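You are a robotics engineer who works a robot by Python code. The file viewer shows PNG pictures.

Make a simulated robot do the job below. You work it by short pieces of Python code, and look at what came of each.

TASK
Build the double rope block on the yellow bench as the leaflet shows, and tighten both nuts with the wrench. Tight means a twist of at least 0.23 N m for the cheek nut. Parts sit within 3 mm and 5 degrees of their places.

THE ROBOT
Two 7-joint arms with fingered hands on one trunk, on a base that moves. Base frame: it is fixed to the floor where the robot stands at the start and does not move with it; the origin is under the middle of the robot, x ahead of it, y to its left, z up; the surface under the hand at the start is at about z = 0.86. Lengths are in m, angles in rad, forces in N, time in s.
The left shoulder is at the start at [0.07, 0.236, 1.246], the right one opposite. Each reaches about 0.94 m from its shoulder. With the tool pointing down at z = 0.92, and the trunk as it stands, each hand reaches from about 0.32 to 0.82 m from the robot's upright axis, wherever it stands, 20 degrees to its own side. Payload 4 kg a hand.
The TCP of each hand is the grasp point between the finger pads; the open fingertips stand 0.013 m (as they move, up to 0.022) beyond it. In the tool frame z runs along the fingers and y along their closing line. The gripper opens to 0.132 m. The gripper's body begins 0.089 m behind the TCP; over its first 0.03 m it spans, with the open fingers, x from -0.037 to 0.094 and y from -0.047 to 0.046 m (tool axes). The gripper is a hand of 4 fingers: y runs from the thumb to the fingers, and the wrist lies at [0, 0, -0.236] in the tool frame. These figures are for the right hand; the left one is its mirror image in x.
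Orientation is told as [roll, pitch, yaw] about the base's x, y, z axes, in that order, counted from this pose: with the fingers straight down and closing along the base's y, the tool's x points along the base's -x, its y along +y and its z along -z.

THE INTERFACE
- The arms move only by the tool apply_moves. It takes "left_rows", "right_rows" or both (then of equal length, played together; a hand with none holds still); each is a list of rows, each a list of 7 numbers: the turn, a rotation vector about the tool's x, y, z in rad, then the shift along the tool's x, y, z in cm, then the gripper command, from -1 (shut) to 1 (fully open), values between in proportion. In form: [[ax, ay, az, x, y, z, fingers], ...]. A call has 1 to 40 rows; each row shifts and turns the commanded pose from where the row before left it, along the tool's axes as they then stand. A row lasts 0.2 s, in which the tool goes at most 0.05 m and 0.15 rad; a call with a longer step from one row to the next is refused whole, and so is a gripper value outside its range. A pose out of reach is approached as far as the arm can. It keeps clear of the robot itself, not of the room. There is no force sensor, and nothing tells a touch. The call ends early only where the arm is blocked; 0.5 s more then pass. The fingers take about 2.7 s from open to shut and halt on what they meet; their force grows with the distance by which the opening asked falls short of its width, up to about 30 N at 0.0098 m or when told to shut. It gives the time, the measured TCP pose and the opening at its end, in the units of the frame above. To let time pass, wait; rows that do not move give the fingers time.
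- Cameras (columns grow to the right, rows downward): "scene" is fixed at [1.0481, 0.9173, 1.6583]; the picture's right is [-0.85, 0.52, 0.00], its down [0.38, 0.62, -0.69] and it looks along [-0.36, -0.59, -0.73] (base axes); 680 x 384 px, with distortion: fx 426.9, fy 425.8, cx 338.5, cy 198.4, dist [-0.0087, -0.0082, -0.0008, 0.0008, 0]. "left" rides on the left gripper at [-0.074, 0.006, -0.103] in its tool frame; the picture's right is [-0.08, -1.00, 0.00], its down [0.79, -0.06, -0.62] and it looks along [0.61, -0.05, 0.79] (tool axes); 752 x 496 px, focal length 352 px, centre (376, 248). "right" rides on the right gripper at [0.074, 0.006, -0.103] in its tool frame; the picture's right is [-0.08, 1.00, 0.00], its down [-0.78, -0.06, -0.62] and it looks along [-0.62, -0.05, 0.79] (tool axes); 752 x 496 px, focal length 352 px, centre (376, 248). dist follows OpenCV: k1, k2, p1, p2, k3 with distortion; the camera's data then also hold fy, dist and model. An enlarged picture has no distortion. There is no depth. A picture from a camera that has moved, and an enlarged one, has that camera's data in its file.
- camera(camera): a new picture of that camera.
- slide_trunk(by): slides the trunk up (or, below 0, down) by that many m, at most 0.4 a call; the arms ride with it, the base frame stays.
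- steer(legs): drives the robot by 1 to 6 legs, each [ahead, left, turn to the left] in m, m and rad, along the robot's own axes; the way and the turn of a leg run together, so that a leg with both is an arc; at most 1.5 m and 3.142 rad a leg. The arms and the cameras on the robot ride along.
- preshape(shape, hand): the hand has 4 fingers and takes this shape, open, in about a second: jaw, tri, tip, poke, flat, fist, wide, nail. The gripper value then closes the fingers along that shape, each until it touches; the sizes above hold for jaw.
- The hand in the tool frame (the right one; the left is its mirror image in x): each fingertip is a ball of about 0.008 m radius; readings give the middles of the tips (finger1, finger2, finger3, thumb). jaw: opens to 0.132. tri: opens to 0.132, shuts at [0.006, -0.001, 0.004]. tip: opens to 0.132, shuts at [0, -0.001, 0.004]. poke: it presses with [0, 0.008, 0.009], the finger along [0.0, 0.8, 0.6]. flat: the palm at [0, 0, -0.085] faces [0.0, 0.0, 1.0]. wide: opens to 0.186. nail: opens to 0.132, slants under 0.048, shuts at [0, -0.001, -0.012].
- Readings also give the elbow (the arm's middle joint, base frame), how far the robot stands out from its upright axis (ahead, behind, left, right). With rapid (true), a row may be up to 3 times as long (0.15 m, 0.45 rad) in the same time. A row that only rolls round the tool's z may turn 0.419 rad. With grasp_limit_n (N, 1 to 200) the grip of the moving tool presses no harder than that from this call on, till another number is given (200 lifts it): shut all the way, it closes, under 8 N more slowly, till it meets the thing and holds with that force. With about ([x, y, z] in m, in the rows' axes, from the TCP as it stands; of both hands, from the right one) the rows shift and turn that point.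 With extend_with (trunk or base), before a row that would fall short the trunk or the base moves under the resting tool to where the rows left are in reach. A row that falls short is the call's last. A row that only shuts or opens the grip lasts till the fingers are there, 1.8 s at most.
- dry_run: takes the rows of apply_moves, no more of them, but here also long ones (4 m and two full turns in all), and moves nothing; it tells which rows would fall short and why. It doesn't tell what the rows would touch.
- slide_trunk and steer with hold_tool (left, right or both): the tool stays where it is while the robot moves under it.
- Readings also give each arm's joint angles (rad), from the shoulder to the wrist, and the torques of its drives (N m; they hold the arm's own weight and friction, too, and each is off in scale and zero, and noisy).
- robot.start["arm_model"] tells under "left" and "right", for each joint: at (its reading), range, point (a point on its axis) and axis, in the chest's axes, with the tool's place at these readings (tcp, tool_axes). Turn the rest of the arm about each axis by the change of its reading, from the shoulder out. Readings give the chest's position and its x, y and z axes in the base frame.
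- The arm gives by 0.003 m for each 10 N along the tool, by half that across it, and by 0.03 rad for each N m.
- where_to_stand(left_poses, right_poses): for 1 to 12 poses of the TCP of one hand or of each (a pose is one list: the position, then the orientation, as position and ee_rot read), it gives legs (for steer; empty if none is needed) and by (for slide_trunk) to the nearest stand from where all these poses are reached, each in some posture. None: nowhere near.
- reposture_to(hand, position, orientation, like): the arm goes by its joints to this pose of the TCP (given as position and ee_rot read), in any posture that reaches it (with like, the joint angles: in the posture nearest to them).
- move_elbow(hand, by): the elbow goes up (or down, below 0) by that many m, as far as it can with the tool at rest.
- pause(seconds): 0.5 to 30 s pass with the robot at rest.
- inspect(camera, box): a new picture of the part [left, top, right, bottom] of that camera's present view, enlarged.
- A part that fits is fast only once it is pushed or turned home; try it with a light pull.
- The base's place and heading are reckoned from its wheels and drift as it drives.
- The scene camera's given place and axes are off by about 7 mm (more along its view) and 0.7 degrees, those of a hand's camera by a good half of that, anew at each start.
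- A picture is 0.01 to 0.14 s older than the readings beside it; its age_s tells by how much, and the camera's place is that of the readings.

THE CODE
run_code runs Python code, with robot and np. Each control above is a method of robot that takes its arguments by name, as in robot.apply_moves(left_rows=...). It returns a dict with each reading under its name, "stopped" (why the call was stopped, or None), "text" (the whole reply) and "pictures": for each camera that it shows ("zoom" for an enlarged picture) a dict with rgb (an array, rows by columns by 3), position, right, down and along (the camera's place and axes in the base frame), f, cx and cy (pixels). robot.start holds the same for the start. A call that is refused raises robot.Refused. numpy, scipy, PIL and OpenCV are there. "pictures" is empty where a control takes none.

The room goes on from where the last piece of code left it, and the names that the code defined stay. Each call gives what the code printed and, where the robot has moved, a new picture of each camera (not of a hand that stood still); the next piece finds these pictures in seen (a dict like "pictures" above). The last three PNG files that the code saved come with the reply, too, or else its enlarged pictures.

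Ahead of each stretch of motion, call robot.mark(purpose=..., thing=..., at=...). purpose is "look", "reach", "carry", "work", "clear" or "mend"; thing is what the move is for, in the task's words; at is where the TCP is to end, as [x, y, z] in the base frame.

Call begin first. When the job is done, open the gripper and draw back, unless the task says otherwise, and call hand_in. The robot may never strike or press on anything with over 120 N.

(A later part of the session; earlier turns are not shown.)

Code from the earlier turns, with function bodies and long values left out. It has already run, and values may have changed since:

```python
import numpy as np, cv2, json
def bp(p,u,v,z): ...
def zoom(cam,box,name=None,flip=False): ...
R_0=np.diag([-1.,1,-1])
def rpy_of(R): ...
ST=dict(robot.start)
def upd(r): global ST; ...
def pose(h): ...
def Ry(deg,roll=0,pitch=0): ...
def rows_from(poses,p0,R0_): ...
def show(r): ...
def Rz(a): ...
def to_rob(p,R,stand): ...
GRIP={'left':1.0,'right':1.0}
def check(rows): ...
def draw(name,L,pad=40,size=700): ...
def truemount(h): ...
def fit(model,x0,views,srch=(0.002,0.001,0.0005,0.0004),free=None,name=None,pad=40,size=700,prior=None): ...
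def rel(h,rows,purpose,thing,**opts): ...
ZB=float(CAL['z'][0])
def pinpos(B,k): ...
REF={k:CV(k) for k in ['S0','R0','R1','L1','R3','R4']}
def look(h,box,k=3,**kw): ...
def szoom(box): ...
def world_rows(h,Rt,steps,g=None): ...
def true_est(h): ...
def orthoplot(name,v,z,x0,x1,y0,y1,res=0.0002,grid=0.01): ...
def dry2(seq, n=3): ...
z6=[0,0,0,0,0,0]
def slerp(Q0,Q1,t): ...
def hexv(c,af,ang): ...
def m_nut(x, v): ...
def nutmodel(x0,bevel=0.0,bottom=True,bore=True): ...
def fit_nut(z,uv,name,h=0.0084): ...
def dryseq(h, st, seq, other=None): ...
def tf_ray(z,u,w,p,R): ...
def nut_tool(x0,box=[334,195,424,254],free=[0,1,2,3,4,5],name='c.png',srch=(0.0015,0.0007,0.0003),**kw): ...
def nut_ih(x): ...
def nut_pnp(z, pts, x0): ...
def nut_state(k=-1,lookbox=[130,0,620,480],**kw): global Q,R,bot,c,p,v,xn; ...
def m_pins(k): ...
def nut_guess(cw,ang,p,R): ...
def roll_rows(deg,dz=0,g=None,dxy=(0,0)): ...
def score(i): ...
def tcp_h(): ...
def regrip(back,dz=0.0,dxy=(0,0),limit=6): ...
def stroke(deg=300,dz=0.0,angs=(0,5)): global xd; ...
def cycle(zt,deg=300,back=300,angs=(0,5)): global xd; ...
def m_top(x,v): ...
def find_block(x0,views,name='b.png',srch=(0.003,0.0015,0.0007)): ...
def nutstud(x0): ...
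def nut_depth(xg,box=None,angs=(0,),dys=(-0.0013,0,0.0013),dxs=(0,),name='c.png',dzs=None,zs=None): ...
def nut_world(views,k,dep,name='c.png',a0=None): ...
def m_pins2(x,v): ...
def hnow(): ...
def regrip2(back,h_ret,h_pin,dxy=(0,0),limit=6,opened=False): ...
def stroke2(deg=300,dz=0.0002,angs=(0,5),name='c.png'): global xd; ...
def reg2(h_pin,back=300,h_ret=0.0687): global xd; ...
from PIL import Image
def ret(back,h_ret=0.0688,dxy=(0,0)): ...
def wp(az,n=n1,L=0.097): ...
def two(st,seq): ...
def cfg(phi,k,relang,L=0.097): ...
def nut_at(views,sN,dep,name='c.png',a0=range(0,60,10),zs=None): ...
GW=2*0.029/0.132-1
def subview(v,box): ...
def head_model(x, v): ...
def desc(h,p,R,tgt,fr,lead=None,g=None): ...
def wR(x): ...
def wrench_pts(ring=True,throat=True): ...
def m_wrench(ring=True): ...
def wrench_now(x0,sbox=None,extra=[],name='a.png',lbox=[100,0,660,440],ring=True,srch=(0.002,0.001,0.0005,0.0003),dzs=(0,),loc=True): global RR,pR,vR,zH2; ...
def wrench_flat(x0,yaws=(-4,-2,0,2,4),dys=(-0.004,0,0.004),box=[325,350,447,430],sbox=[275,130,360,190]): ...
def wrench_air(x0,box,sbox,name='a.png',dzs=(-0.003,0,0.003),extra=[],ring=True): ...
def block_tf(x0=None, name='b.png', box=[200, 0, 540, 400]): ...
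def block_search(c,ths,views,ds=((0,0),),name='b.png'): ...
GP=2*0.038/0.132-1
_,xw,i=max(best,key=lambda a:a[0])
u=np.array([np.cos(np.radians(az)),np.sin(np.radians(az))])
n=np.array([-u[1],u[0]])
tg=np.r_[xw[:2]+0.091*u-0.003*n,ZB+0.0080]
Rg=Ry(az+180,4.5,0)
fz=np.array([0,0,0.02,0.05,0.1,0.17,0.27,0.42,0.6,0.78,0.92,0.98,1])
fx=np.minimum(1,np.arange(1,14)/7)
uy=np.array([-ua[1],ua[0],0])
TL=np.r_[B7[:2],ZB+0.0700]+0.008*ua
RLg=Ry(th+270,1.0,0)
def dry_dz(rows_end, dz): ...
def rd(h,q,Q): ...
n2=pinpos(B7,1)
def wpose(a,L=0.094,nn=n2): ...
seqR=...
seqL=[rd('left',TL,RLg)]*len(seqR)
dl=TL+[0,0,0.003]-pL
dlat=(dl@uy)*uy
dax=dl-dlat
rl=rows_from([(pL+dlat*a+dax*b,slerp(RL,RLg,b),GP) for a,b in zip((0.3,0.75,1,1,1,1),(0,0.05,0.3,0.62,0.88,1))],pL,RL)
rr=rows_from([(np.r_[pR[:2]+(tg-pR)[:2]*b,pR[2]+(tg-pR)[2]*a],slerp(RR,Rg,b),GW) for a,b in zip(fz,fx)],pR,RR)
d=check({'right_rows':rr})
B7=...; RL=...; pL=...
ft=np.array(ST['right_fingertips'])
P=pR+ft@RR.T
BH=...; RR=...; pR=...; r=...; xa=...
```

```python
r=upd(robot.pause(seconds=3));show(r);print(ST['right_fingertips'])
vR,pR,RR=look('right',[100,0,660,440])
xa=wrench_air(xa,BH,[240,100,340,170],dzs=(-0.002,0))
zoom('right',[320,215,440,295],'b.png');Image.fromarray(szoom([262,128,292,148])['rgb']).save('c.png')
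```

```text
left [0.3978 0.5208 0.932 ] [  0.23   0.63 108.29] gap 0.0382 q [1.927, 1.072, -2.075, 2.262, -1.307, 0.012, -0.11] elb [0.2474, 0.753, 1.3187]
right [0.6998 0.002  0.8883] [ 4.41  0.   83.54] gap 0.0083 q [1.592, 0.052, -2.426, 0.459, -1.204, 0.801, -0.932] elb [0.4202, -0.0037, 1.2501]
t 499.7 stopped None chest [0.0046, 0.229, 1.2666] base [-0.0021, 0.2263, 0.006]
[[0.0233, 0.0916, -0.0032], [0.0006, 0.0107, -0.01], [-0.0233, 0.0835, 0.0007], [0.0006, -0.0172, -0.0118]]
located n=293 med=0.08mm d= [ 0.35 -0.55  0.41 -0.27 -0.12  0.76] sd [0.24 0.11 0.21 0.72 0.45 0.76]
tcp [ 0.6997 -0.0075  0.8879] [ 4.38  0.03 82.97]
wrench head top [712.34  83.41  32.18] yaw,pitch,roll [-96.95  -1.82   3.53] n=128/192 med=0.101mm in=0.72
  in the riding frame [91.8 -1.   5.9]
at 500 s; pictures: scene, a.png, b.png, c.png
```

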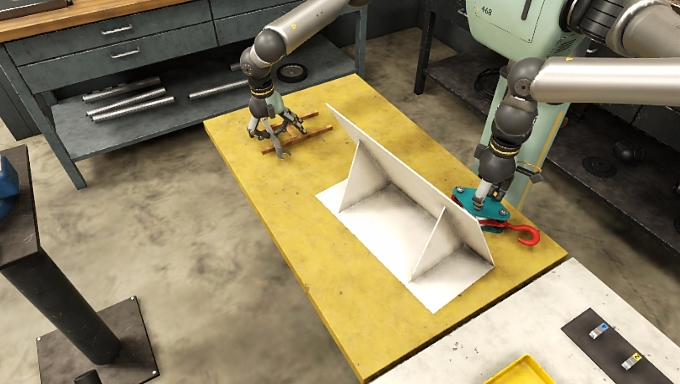

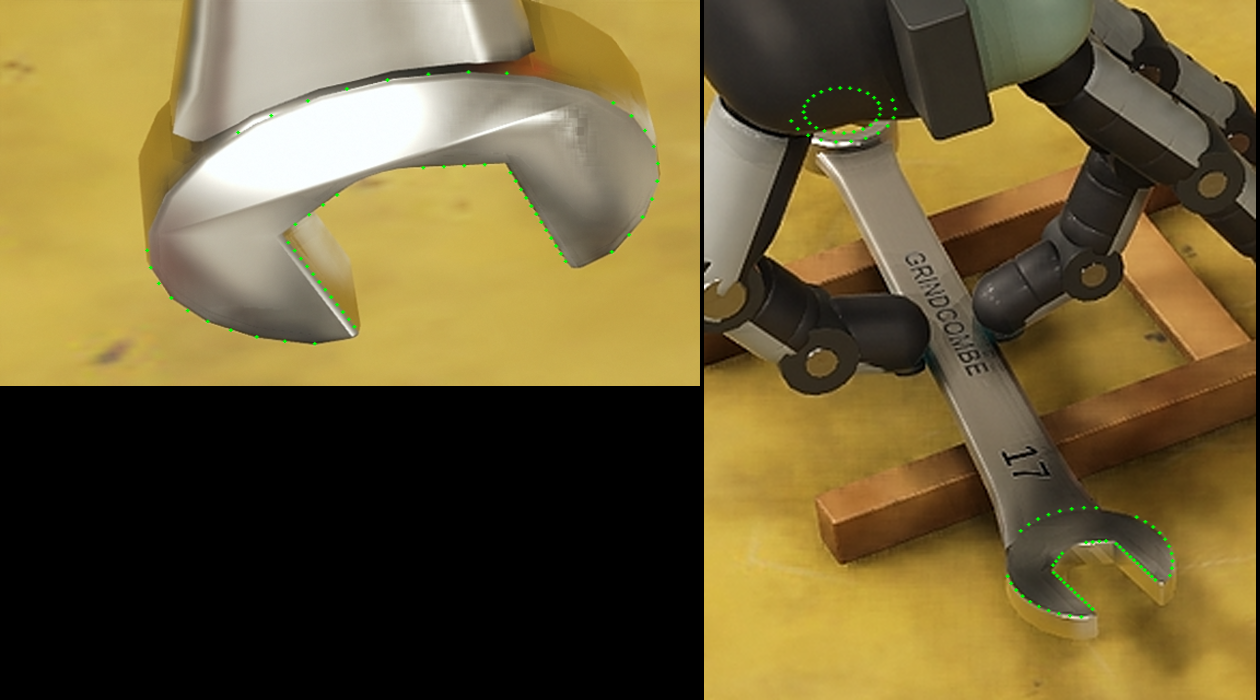

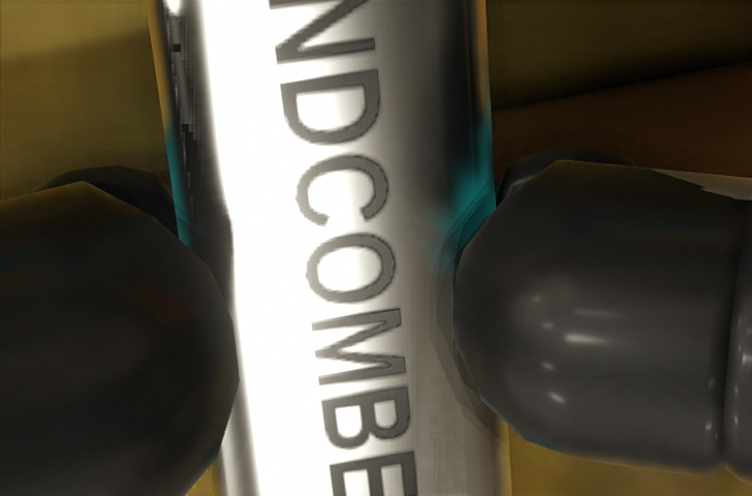

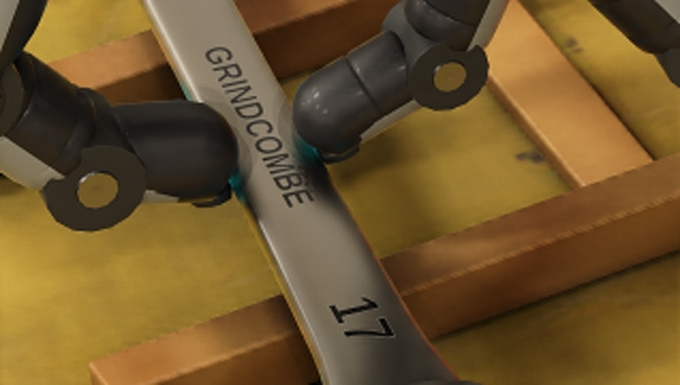

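```python
tq0=np.array(ST['left_joint torques']);vL,pL,RL=look('left',[60,0,700,440])
th=np.degrees(B7[2]*10);ax=np.radians(th+270);ua=np.array([np.cos(ax),np.sin(ax),0])
TL=np.r_[B7[:2],ZB+0.057]+0.008*ua;RLg=Ry(th+270,1.0,0)
ps=[(np.r_[pL[:2]+(TL-pL)[:2]*b,ZB+z],slerp(RL,RLg,b),GP) for b,z in ((0.7,0.0705),(1,0.067),(1,0.0635),(1,0.060),(1,0.057))]
z0=ST['left_position'][2];zc=z0+(ZB+0.057-pL[2])
r=rel('left',rows_from(ps,pL,RL),'work','rope block')
print('commanded',round(zc,4),'reached',ST['left_position'][2],tq0,ST['left_joint torques'],ST['right_finger_gap'],ST['right_fingertips'])
vL,pL,RL=look('left',[60,0,700,440]);B7=find_block(B7,[vL,szoom([425,150,535,240])])
vS=szoom([448,178,478,200]);xn2=nut_at([subview(vL,[305,290,405,356]),vS],pinpos(B7,1),-0.0037,name='c.png')
```

```text
located n=608 med=0.13mm d= [ 0.13 -1.48  0.24  0.8   0.08  1.34] sd [0.15 0.09 0.15 0.32 0.43 0.33]
tcp [0.4032 0.5148 0.9329] [  0.26   0.56 107.78]
left [0.3954 0.5202 0.9266] [  0.63  -0.11 108.35] gap 0.0401 q [1.908, 1.058, -2.077, 2.246, -1.306, 0.005, -0.11] elb [0.2566, 0.7539, 1.3154]
right [0.6971 0.0006 0.888 ] [ 4.3   0.   83.48] gap 0.0001 q [1.59, 0.051, -2.435, 0.454, -1.199, 0.808, -0.929] elb [0.4189, -0.0015, 1.25]
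t 501.2 stopped None chest [0.002, 0.2286, 1.2661] base [-0.0022, 0.2263, 0.006]
[[-0.0233, 0.027, 0.0058], [0.0, 0.0268, 0.0051], [0.0229, 0.0266, 0.0047], [0.0001, -0.0275, 0.0029]]
commanded 0.9175 reached 0.9266 [12.06 -4.1   6.49 -0.07  0.1   0.01  0.05] [5.72, -3.67, 2.29, -0.04, 0.33, -0.19, 0.01] 0.0001 [[0.0232, 0.1017, -0.0118], [0.0, 0.0058, -0.0098], [-0.0232, 0.1024, -0.012], [0.0003, -0.0104, -0.012]]
located n=525 med=0.14mm d= [-1.34 -0.31 -0.47  2.27  0.43  2.11] sd [0.16 0.1  0.16 0.37 0.46 0.36]
tcp [0.4012 0.5141 0.928 ] [  0.59  -0.05 107.8 ]
block [403.1 507.3] -162.3 n=259/304 med=0.222mm in=0.48
nut [419.7 453.6] top over stud top -3.82 ang 30.6 n=160/170 med=0.044mm in=0.96
at 501 s; pictures: scene, right, left, b.png, c.png
```

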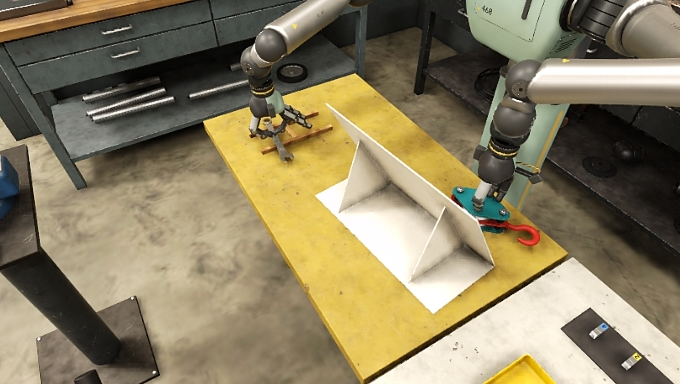

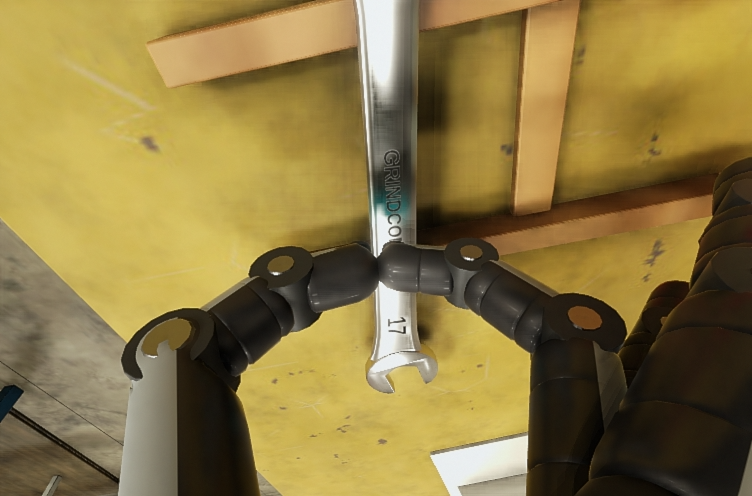

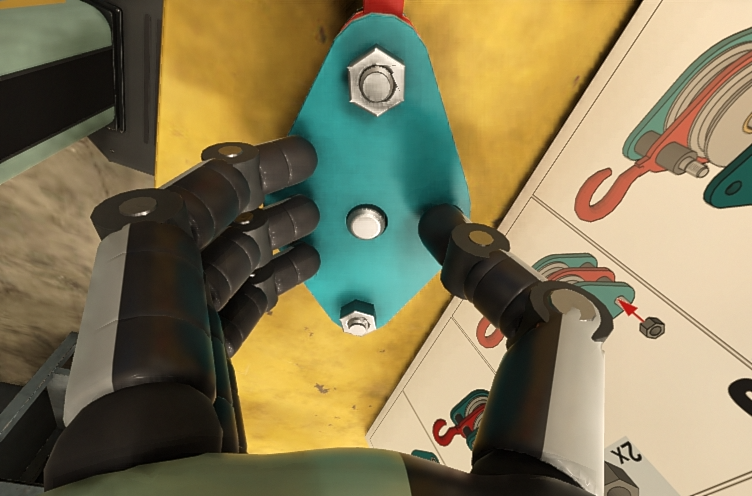

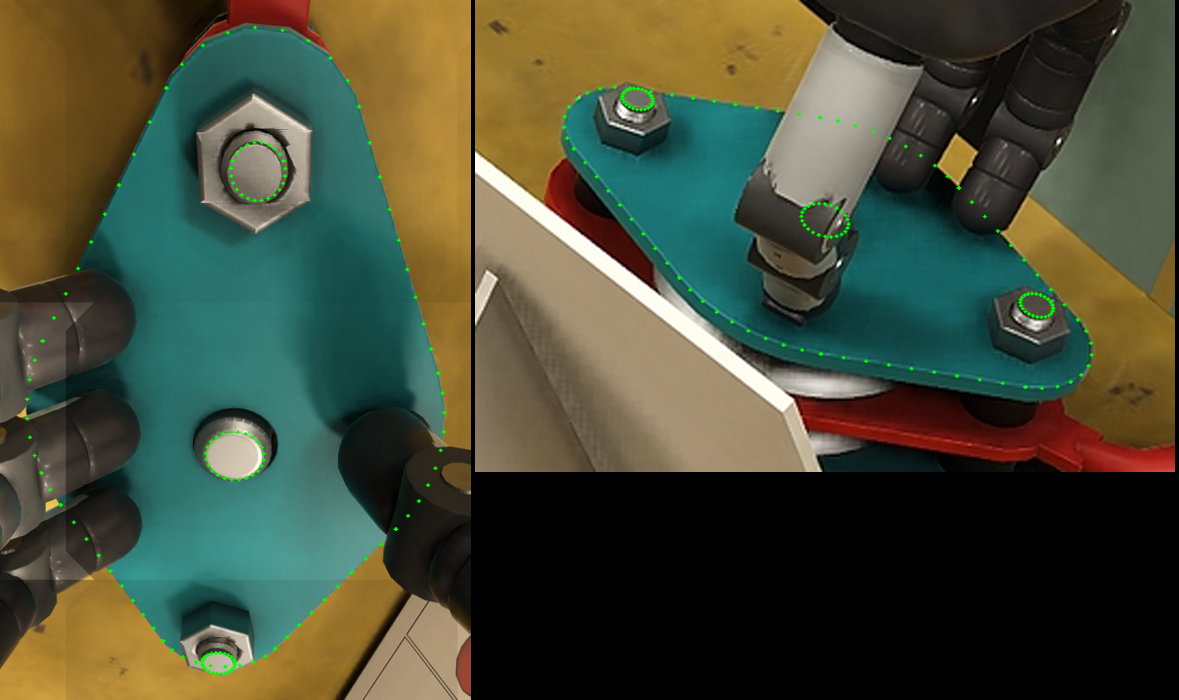

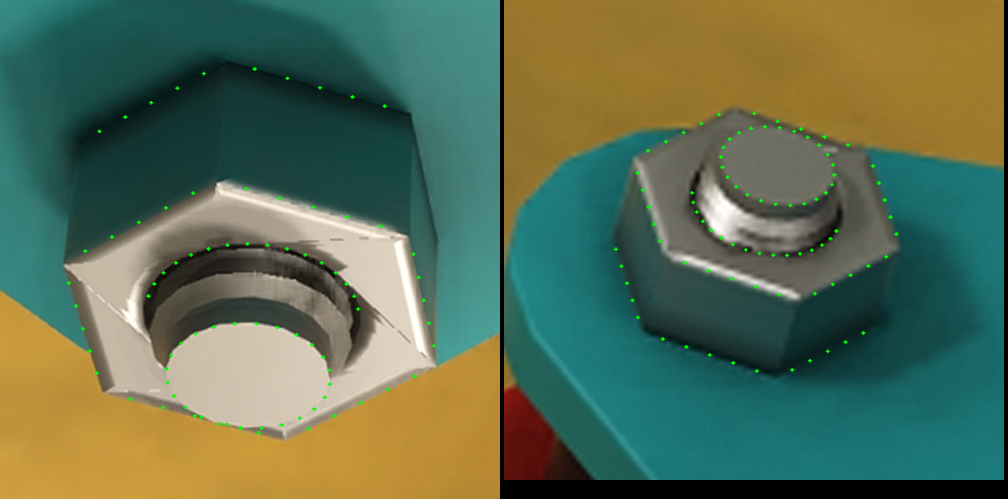

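```python
def wrench_rack(c0,yaws,box):
    global vR,pR,RR
    vR,pR,RR=look('right',[100,0,660,440]);zz=subview(vR,box);vS=szoom([245,110,315,170]);best=[]
    for yw_ in yaws:
      for dx in (-0.002,0,0.002):
        for dy in (-0.002,0,0.002):
            x,i=fit(m_wrench(),np.array([c0[0]+dx,c0[1]+dy,ZB+0.0199,np.radians(yw_)/10,0,0]),[zz,vS],free=[0,1,3],srch=(0.002,0.001,0.0006,0.0003));best.append((score(i),x,i))
    _,x,i=max(best,key=lambda a:a[0]);print('wrench',np.round((x[:3]-[0,0,ZB])*1000,2),np.round(np.degrees(x[3:]*10),2),i)
    draw('a.png',[(v,m_wrench()(x,v)[0]) for v in (zz,vS)],40,600);return x
vR,pR,RR=look('right',[100,0,660,440]);c=bp(vR,(401-100)*3,371*3,ZB+0.0199);print(c)
xw=wrench_rack(c,(-98,-97,-96,-95),[340,330,462,410])
orthoplot('b.png',vR,ZB+0.0195,0.66,0.74,-0.07,0.11,res=0.0002)
```

```text
located n=244 med=0.07mm d= [ 0.44 -0.17 -0.88 -0.1   0.94  0.59] sd [0.23 0.11 0.2  0.67 0.49 0.73]
tcp [ 0.6981 -0.0085  0.8884] [ 4.31 -0.02 82.95]
[0.7049 0.0814 0.8814]
located n=241 med=0.07mm d= [ 0.48 -0.17 -0.86 -0.17  0.95  0.75] sd [0.23 0.12 0.2  0.68 0.5  0.72]
tcp [ 0.6981 -0.0085  0.8884] [ 4.31 -0.02 82.96]
wrench [704.65  84.18  19.9 ] [-97.9   0.    0. ] n=141/192 med=0.111mm in=0.67
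at 501 s; pictures: a.png, b.png
```

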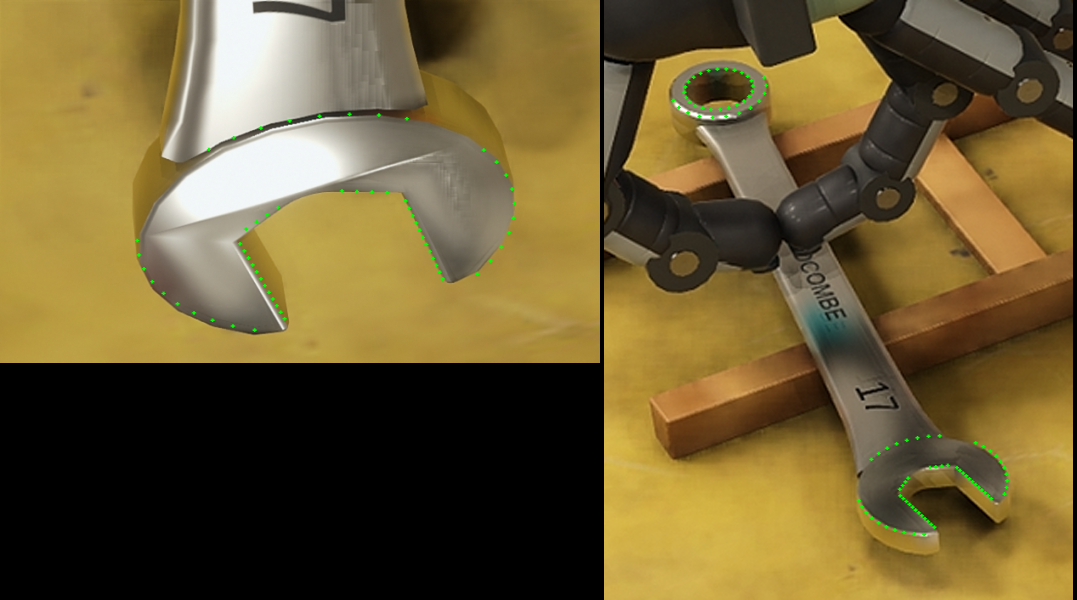

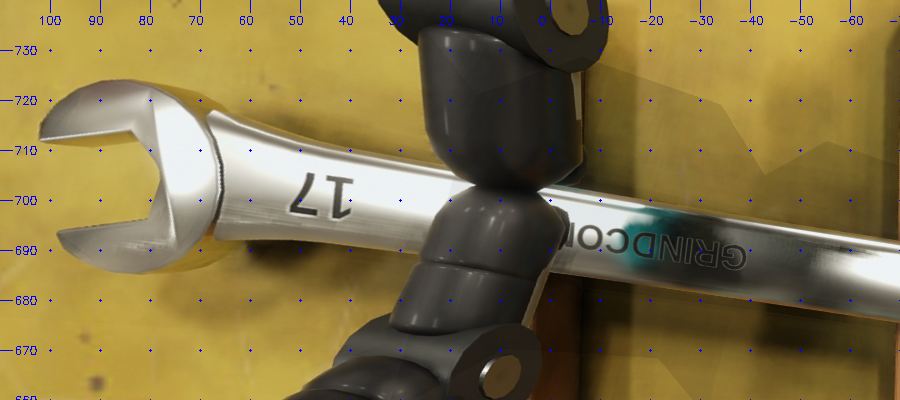

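```python
az=np.degrees(xw[3]*10);u=np.array([np.cos(np.radians(az)),np.sin(np.radians(az))]);n=np.array([-u[1],u[0]])
tg=np.r_[xw[:2]+0.090*u-0.003*n,ZB+0.0079];Rg=Ry(az+180,3.3,0)
rr=rows_from([(np.r_[pR[:2]+(tg-pR)[:2]*b,pR[2]+(tg-pR)[2]*a],slerp(RR,Rg,b),GW) for a,b in zip((0,0,0.1,0.35,0.65,0.9,1),(0.3,0.7,1,1,1,1,1))],pR,RR)
r=rel('right',rr,'mend','wrench',grasp_limit_n=7.5)
vR,pR,RR=look('right',[100,0,660,440]);ft=np.array(ST['right_fingertips']);P=pR+ft@RR.T;print(np.round((P-[0,0,ZB])*1000,1),'across',np.round((P[:,:2]-xw[:2])@n*1000,1),'along',np.round((P[:,:2]-xw[:2])@u*1000,1))
BH=[333,365,455,445];zz=subview(vR,BH);x,i=fit(m_wrench(),xw,[zz],free=[0,1,3],srch=(0.001,0.0005,0.0003));print(np.round((x-xw)*1000,2),i)
```

```text
left [0.3954 0.5202 0.9267] [  0.57   0.06 108.35] gap 0.0373 q [1.911, 1.059, -2.075, 2.25, -1.309, 0.009, -0.108] elb [0.2546, 0.7526, 1.315]
right [0.6908 0.0062 0.8709] [ 3.72 -0.34 82.79] gap 0.028 q [1.592, 0.126, -2.285, 0.585, -1.197, 0.634, -0.883] elb [0.4178, -0.0256, 1.2539]
t 503.7 stopped None chest [0.0035, 0.226, 1.2657] base [-0.0022, 0.2263, 0.006]
[[0.0229, 0.1021, -0.0115], [0.0002, 0.0224, -0.0113], [-0.0233, 0.1, -0.0093], [0.0001, -0.0237, -0.0131]]
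located n=115 med=0.10mm d= [ 0.32  0.05 -0.18  0.44  0.29 -0.78] sd [0.31 0.15 0.21 0.86 0.7  1.06]
tcp [ 0.6902 -0.0029  0.8694] [ 3.66 -0.36 82.14]
[[586.9 -11.8  25.8]
 [668.8  -0.2  20.6]
 [595.1  33.7  23.8]
 [714.5  -6.4  19.5]] across [-103.5  -23.9 -101.5   22.2] along [111.3  88.5  65.1  88.4]
[ 0.25 -0.04  0.    3.26  0.    0.  ] n=56/96 med=0.144mm in=0.59
at 504 s; pictures: scene, right, 2202_zoom.png, 2203_zoom.png, 2204_zoom.png
```

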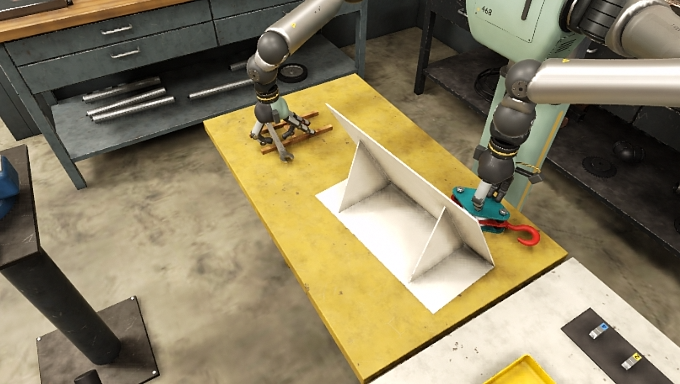

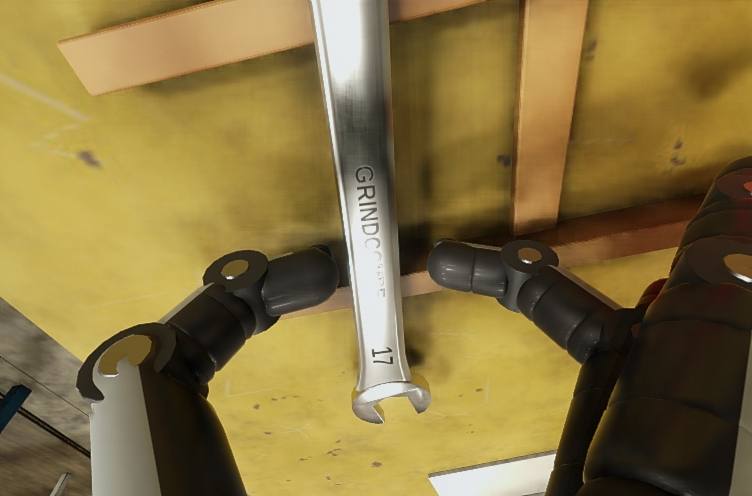

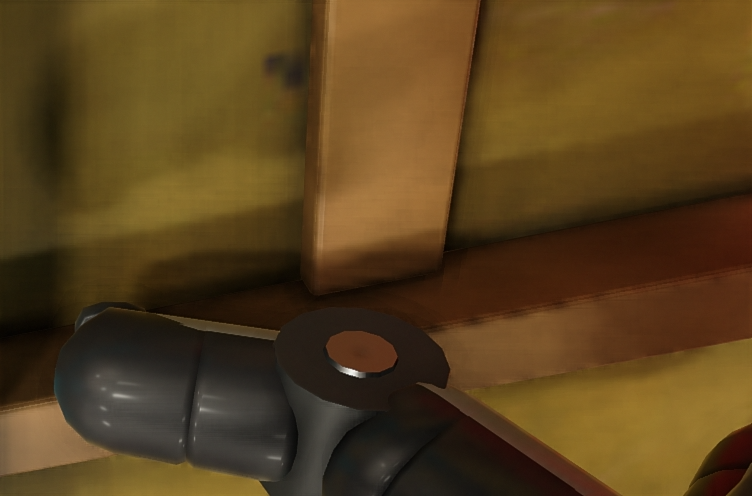

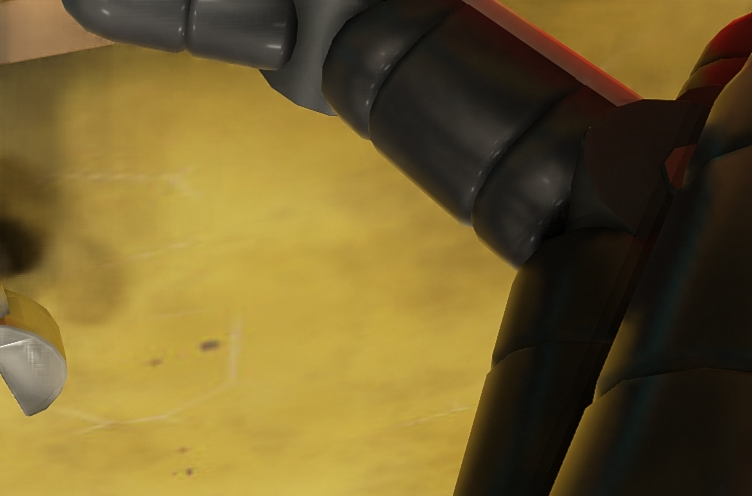

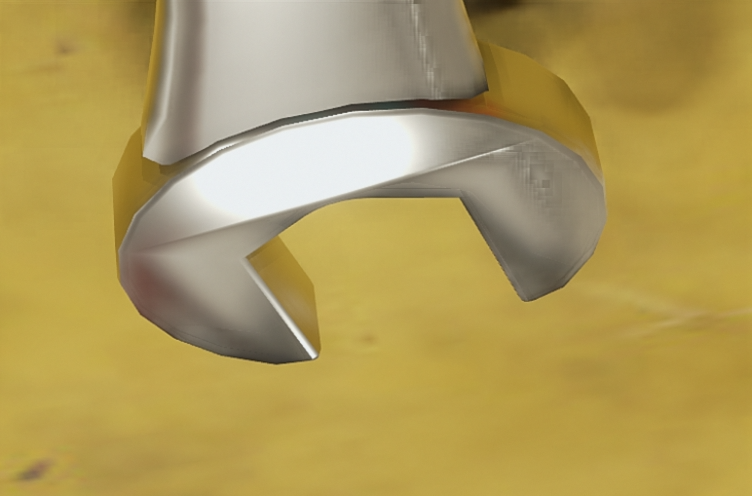

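```python
r=rel('right',world_rows('right',RR,[(0,-0.0005,-0.0005)],GW)+[z6+[-1]],'mend','wrench',grasp_limit_n=7.5)
r=rel('right',world_rows('right',RR,[(0,0,0.002),(0,0,0.004),(0,0,0.003)]),'carry','wrench')
vR,pR,RR=look('right',[100,0,660,440]);x0=xw.copy();x0[2]+=0.006
xa=wrench_air(x0,BH,[240,100,340,170],dzs=(-0.004,-0.002,0,0.002),name='b.png')
r=upd(robot.pause(seconds=2));print(ST['right_finger_gap'],ST['right_fingertips'])
vR,pR,RR=look('right',[100,0,660,440]);xa=wrench_air(xa,BH,[240,100,340,170],dzs=(-0.004,-0.002,0,0.002))
```

```text
left [0.3945 0.5195 0.9271] [  0.92   0.11 108.46] gap 0.0371 q [1.909, 1.059, -2.075, 2.246, -1.307, 0.012, -0.112] elb [0.2545, 0.7533, 1.3147]
right [0.6914 0.0056 0.8725] [ 3.32 -0.34 82.56] gap 0.0097 q [1.593, 0.122, -2.29, 0.578, -1.197, 0.639, -0.885] elb [0.4165, -0.0248, 1.2524]
t 505.2 stopped None chest [0.0016, 0.2264, 1.265] base [-0.0021, 0.2263, 0.006]
[[0.0229, 0.1021, -0.0115], [-0.0009, 0.0125, -0.0099], [-0.0233, 0.1, -0.0093], [0.0003, -0.0163, -0.0118]]
left [0.3949 0.5191 0.9271] [  0.74   0.06 108.23] gap 0.0375 q [1.909, 1.059, -2.075, 2.248, -1.307, 0.01, -0.11] elb [0.2545, 0.7533, 1.3147]
right [0.6895 0.0048 0.8778] [ 3.44 -0.11 82.68] gap 0.0002 q [1.609, 0.136, -2.272, 0.609, -1.21, 0.62, -0.881] elb [0.4181, -0.027, 1.2598]
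t 506.6 stopped None chest [0.0031, 0.2271, 1.2656] base [-0.0022, 0.2263, 0.006]
[[0.0235, 0.0989, -0.0092], [-0.0005, 0.0063, -0.0106], [-0.0224, 0.1022, -0.0126], [-0.0002, -0.0078, -0.0115]]
located n=93 med=0.09mm d= [-0.22  1.3  -0.24  0.44  0.12 -1.11] sd [0.36 0.19 0.28 1.02 0.76 1.2 ]
tcp [ 0.69   -0.0039  0.8774] [ 3.5  -0.06 82.1 ]
wrench head top [704.08  82.69  20.73] yaw,pitch,roll [-98.42  -2.64  -4.51] n=62/192 med=0.194mm in=0.50
  in the riding frame [87.7 -1.7  4.9]
0.0002 [[0.023, 0.082, 0.0029], [-0.0006, 0.0032, -0.0117], [-0.0228, 0.0779, 0.004], [0.0003, -0.0083, -0.0126]]
located n=104 med=0.06mm d= [-0.04  1.31 -0.34  0.52  0.02 -0.87] sd [0.34 0.18 0.27 0.98 0.73 1.13]
tcp [ 0.6901 -0.0038  0.8775] [ 3.49 -0.07 82.11]
wrench head top [703.66  81.41  20.12] yaw,pitch,roll [-98.35  -2.69  -0.5 ] n=71/192 med=0.218mm in=0.49
  in the riding frame [86.3 -1.5  4.1]
at 509 s; pictures: scene, right, b.png, a.png
```

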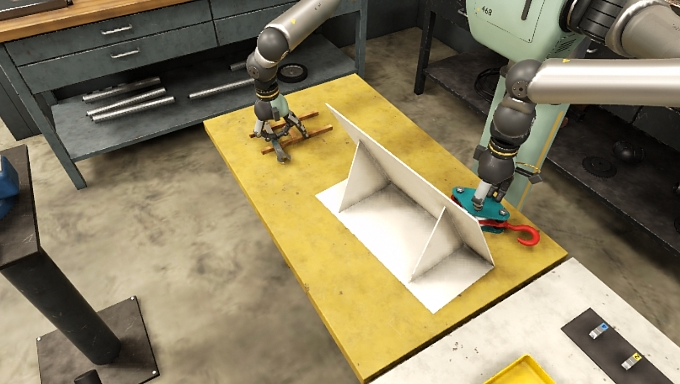

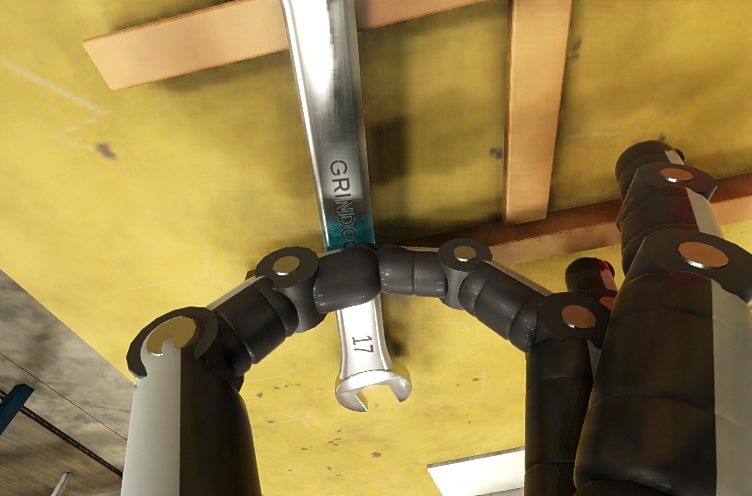

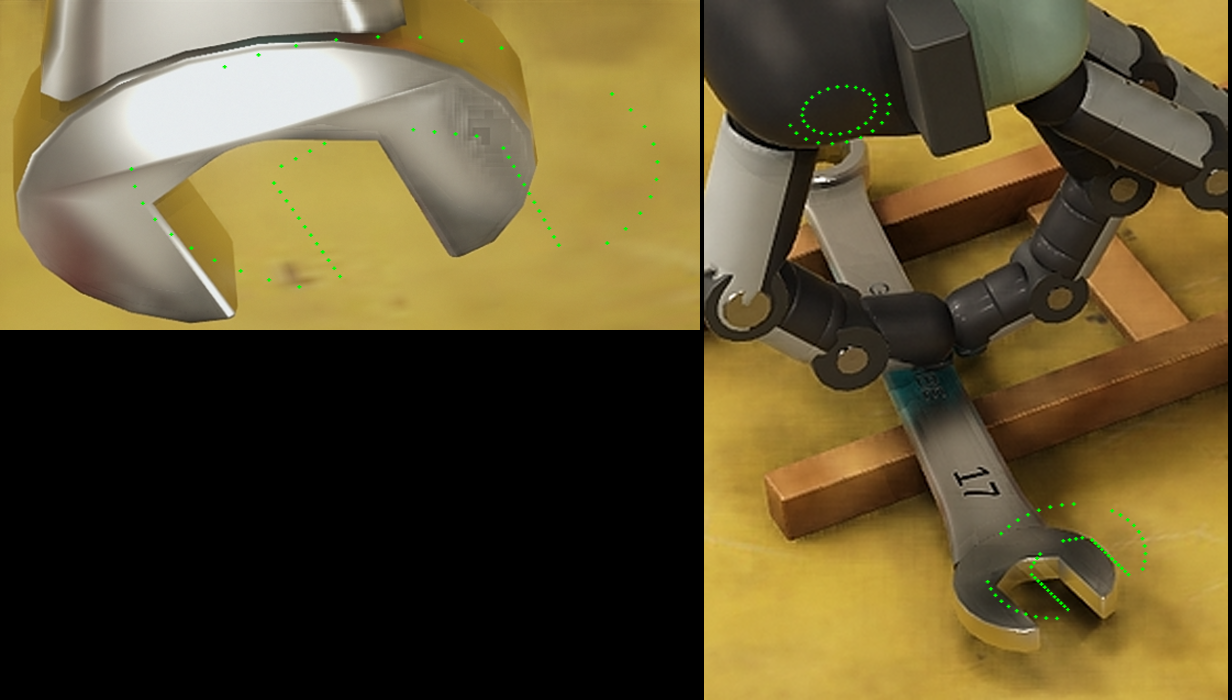

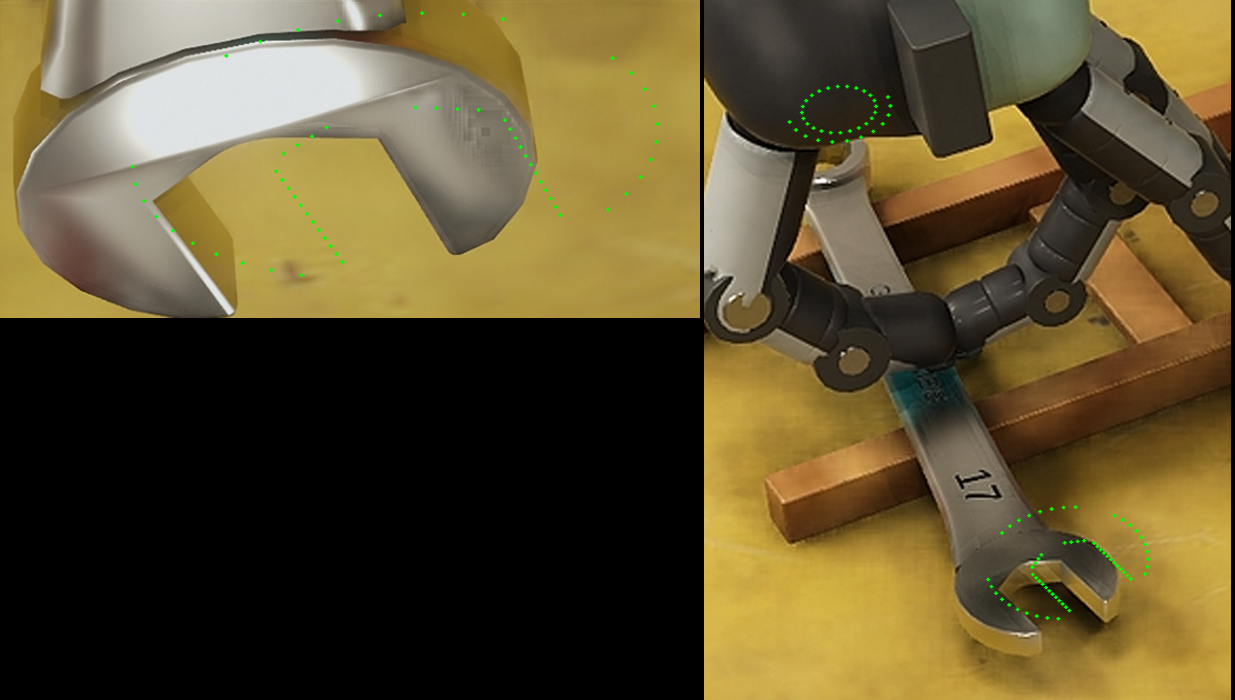

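```python
am=robot.start['arm_model']['right'];print([k for k in am]) 
try: print([np.round(j['range'],2).tolist() for j in am['joints']])
except Exception as e: print(e, {k:(v if k=='range' else None) for k,v in am.items()})
def cradle(a,nn,L=0.101,ro=-48,z=0.058):
    uu=np.array([np.cos(np.radians(a)),np.sin(np.radians(a))]);f=np.array([uu[1],-uu[0]])
    return np.r_[np.array(nn)+L*uu-0.008*f,ZB+z],Ry(a-180,ro,0)
def two_true(st,seq):
    b=ST['robot x, y, heading'];out=[]
    for s in seq:
        o={}
        for h,(q,Q) in s.items():
            q,Q=rd(h,q,Q);p2,R2=to_rob(q,Q,st);o[h]=(Rz(b[2])@p2+[b[0],b[1],0],Rz(b[2])@R2)
        out.append(o)
    print(st,len(seq),dry2(out,n=1).split('\n')[0][:330])
b=ST['robot x, y, heading'];st0=(b[0],b[1],b[2],0)
vL,pL,RL=look('left',[60,0,700,440]);n2=xn2[:2]
seq=[{'right':(np.array([0.69,-0.03,0.90]),Ry(89,-8))},{'right':(np.array([0.69,-0.03,0.92]),Ry(89,-48))},{'right':(np.array([0.55,0.0,0.92]),Ry(95,-48))},{'right':(np.array([0.45,0.15,0.92]),Ry(100,-48))},{'right':cradle(285,n2,0.14)}]+[{'right':cradle(a,n2)} for a in (285,275,265,255,245,235,225)]
for s in seq: s['left']=(pL,RL)
two_true(st0,seq)
for st in [(-0.05,0.225,0,0),(-0.05,0.3,0,0),(-0.08,0.35,0,0)]: two_true(st,seq[3:])
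```

```text
['at', 'range', 'point', 'axis', 'slides', 'tcp', 'tool_axes']
'joints' {'at': None, 'range': [[-1.15192, 2.96706], [-0.40143, 2.56563], [-2.56563, 2.56563], [0.03491, 2.51327], [-1.46608, 1.46608], [-2.00713, 2.00713], [-3.00197, 3.00197]], 'point': None, 'axis': None, 'slides': None, 'tcp': None, 'tool_axes': None}
located n=506 med=0.13mm d= [-1.37 -0.53 -0.5   2.27  0.15  2.08] sd [0.17 0.1  0.17 0.38 0.48 0.39]
tcp [0.4013 0.5137 0.928 ] [  0.49   0.04 107.79]
(-0.0022, 0.2263, 0.006, 0) 12 right hand would fall short: row 7, 8, 9, 10, 11, 12 (row 7: joint 2, 5 at its end (1 is at the shoulder); short by 0.011 m and 0.105 rad; no clear posture reaches the last pose from here; it does with the base -0.141 m ahead and 0.141 to the left and the trunk moved by 0.15; with extend_with the robot looks for a place from whi
(-0.05, 0.225, 0, 0) 9 right hand would fall short: row 5, 6, 7, 8, 9 (row 5: joint 2, 5 at its end (1 is at the shoulder); short by 0.016 m and 0.157 rad; no clear posture reaches the last pose from here; it does with the base -0.141 m ahead and 0.141 to the left and the trunk moved by 0.15; it does with the tool turned by [0.436, 0.087, 0.279] rad a
(-0.05, 0.3, 0, 0) 9 right hand would fall short: row 5, 6, 7, 8, 9 (row 5: the arm would meet the robot's body; short by 0.006 m and 0.052 rad; no clear posture reaches the last pose from here; it does with the base -0.071 m ahead and 0.071 to the left and the trunk moved by 0.15; it does with the tool turned by [0.367, 0.384, 0.0] rad about the ba
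(-0.08, 0.35, 0, 0) 9 right hand would fall short: row 6, 7, 8, 9 (row 6: the arm would meet the robot's body; short by 0.004 m and 0.035 rad; no clear posture reaches the last pose from here; it does with the base -0.071 m ahead and 0.071 to the left and the trunk moved by 0.15; it does with the tool turned by [0.367, 0.384, 0.0] rad about the base
at 509 s; pictures: scene, 2241_zoom.png, 2242_zoom.png, 2243_zoom.png
```

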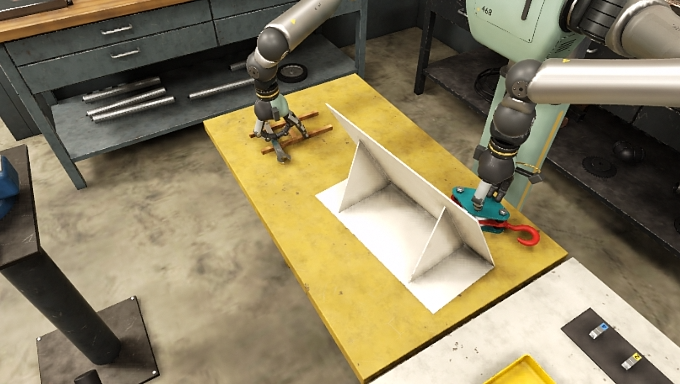

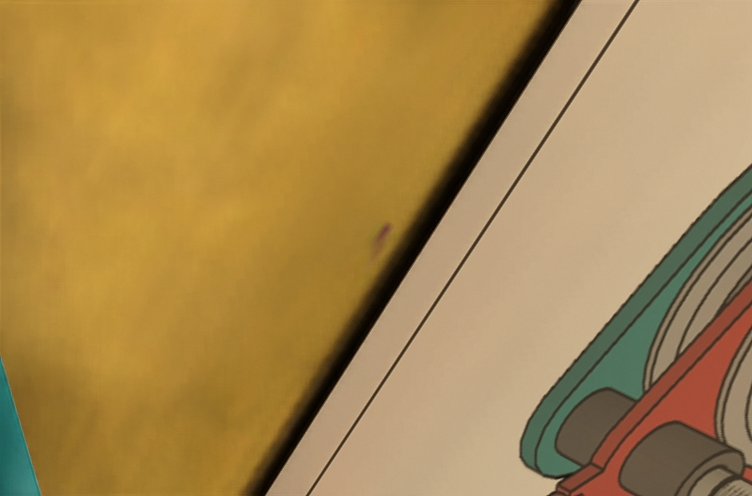

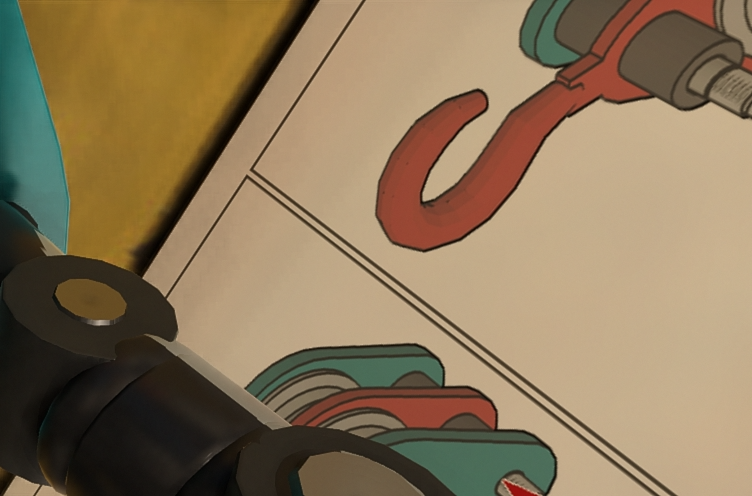

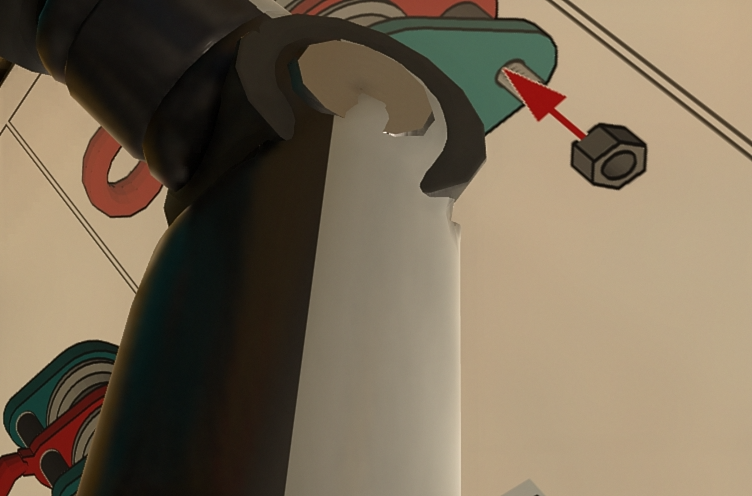

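```python
t,M=truemount('right')
def tool_pt(u,v,x):
    d=M@np.array([(u-376)/352,(v-248)/352,1]);return t+d*(x-t[0])/d[0]
for nm,uv,x in (('f1 DIP',(485,172),0.033),('f1 PIP',(588,236),0.0335),('th DIP',(298,257),0.011),('th PIP',(196,326),0.012)):
    print(nm,np.round(tool_pt(*uv,x)*1000,1),np.round(tool_pt(*uv,x-0.002)*1000,1))
print('tips at that time: f1 [23,13.4,5.0] thumb [0,-14.5,3.8]')
def as_pose(q,Q): return [float(a) for a in np.r_[q,rpy_of(Q)]]
for ro in (-40,-48):
    w=robot.where_to_stand(left_poses=[as_pose(*rd('left',pL,RL))],right_poses=[as_pose(*rd('right',*cradle(a,n2,L,ro))) for a,L in ((285,0.14),(285,0.1),(260,0.1),(235,0.1))])
    print(ro,w['text'].split('\n')[0][:300],{k:w[k] for k in w if k in('legs','by')})
```

```text
f1 DIP [ 33.   29.3 -14.1] [ 31.   30.5 -10.2]
f1 PIP [ 33.5  41.5 -44.5] [ 31.5  43.2 -42. ]
th DIP [ 11.  -24.7 -17.3] [  9.  -25.6 -14.8]
th PIP [ 12.  -45.2 -43.1] [ 10.  -46.7 -41.3]
tips at that time: f1 [23,13.4,5.0] thumb [0,-14.5,3.8]
-40 legs: [[-0.075, 0.075, 0.0]] {'legs': [[-0.075, 0.075, 0.0]], 'by': 0.1}
-48 legs: [[-0.15, 0.15, 0.0]] {'legs': [[-0.15, 0.15, 0.0]], 'by': 0.1}
at 509 s; pictures: scene
```

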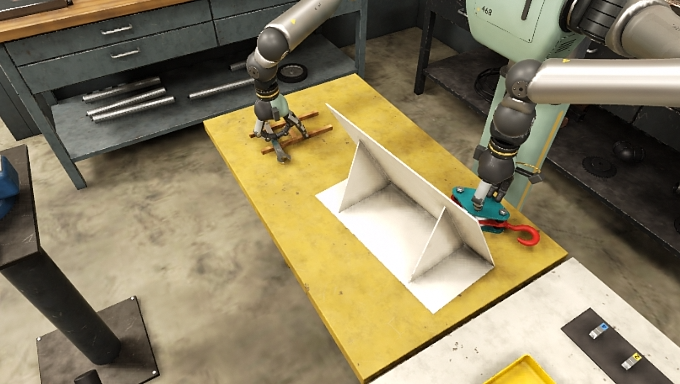

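```python
def seq_for(nn,azs,left):
    s=[{'right':(np.array([0.42,0.14,0.92]),Ry(100,-50))},{'right':cradle(azs[0],nn,0.14,-50)}]+[{'right':cradle(a,nn,0.101,-50)} for a in azs]
    for a in s: a['left']=left
    return s
for st in [(-0.152,0.376,0,0.1),(-0.152,0.376,0,0.06),(-0.12,0.42,-0.2,0.06),(-0.10,0.45,-0.3,0.06),(-0.10,0.45,-0.3,0.0),(-0.06,0.48,-0.45,0.06),(-0.12,0.40,-0.3,0.06)]:
    two_true(st,seq_for(n2,(285,270,255,240,230,220),(pL,RL)))
```

```text
(-0.152, 0.376, 0, 0.1) 8 right hand would fall short: row 8 (row 8: joint 6 at its end (1 is at the shoulder); short by 0.013 m and 0.122 rad; the last pose is in reach with the trunk moved by 0.05 m; with extend_with the robot looks for a place from which the rows are in reach)
(-0.152, 0.376, 0, 0.06) 8 right hand would fall short: row 7, 8 (row 7: joint 6 at its end (1 is at the shoulder); short by 0.008 m and 0.07 rad; the last pose is in reach with the trunk moved by 0.1 m; with extend_with the robot looks for a place from which the rows are in reach)
(-0.12, 0.42, -0.2, 0.06) 8 right hand would fall short: row 8 (row 8: joint 6 at its end (1 is at the shoulder); short by 0.02 m and 0.192 rad; the last pose is in reach with the trunk moved by 0.1 m; with extend_with the robot looks for a place from which the rows are in reach)
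(-0.1, 0.45, -0.3, 0.06) 8 right hand would fall short: row 8 (row 8: joint 6 at its end (1 is at the shoulder); short by 0.017 m and 0.157 rad; the last pose is in reach with the trunk moved by 0.1 m; with extend_with the robot looks for a place from which the rows are in reach)
(-0.1, 0.45, -0.3, 0.0) 8 right hand would fall short: row 7, 8 (row 7: joint 6 at its end (1 is at the shoulder); short by 0.013 m and 0.122 rad; the last pose is in reach with the trunk moved by 0.15 m; with extend_with the robot looks for a place from which the rows are in reach)
(-0.06, 0.48, -0.45, 0.06) 8 right hand would fall short: row 8 (row 8: joint 6 at its end (1 is at the shoulder); short by 0.015 m and 0.14 rad; the last pose is in reach with the trunk moved by 0.05 m; with extend_with the robot looks for a place from which the rows are in reach)
(-0.12, 0.4, -0.3, 0.06) 8 right hand would fall short: row 8 (row 8: joint 6 at its end (1 is at the shoulder); short by 0.012 m and 0.122 rad; the last pose is in reach with the trunk moved by 0.05 m; with extend_with the robot looks for a place from which the rows are in reach)
at 509 s; pictures: scene
```

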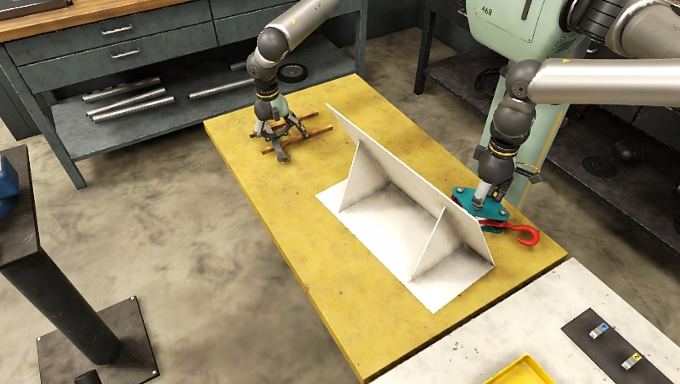

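```python
for st in [(-0.10,0.35,0,0.15),(-0.10,0.38,0,0.15),(-0.12,0.38,0,0.15),(-0.08,0.40,-0.2,0.14),(-0.15,0.376,0,0.15)]:
    two_true(st,seq_for(n2,(285,270,255,240,230,220),(pL,RL)))
v=szoom([400,0,680,260]);Image.fromarray(v['rgb']).save('a.png')
orthoplot('b.png',REF['S0'],0.0,-1.2,0.2,-0.5,0.9,res=0.002,grid=0.1)
print(REF['S0']['rgb'].shape)
```

```text
(-0.1, 0.35, 0, 0.15) 8 right hand would fall short: row 8 (row 8: joint 6 at its end (1 is at the shoulder); short by 0.01 m and 0.087 rad; the last pose is in reach with the trunk moved by 0.05 m; with extend_with the robot looks for a place from which the rows are in reach)
(-0.1, 0.38, 0, 0.15) 8 right hand would fall short: row 8 (row 8: joint 6 at its end (1 is at the shoulder); short by 0.011 m and 0.105 rad; the last pose is in reach with the trunk moved by 0.05 m; with extend_with the robot looks for a place from which the rows are in reach)
(-0.12, 0.38, 0, 0.15) 8 right hand would fall short: row 8 (row 8: joint 6 at its end (1 is at the shoulder); short by 0.004 m and 0.035 rad; the last pose is in reach with the trunk moved by 0.05 m; with extend_with the robot looks for a place from which the rows are in reach)
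(-0.08, 0.4, -0.2, 0.14) 8 right hand would fall short: row 8 (row 8: joint 6 at its end (1 is at the shoulder); short by 0.006 m and 0.052 rad; the last pose is in reach with the trunk moved by 0.05 m; with extend_with the robot looks for a place from which the rows are in reach)
(-0.15, 0.376, 0, 0.15) 8 every row is in reach
(1256, 1520, 3)
at 509 s; pictures: scene, a.png, b.png
```

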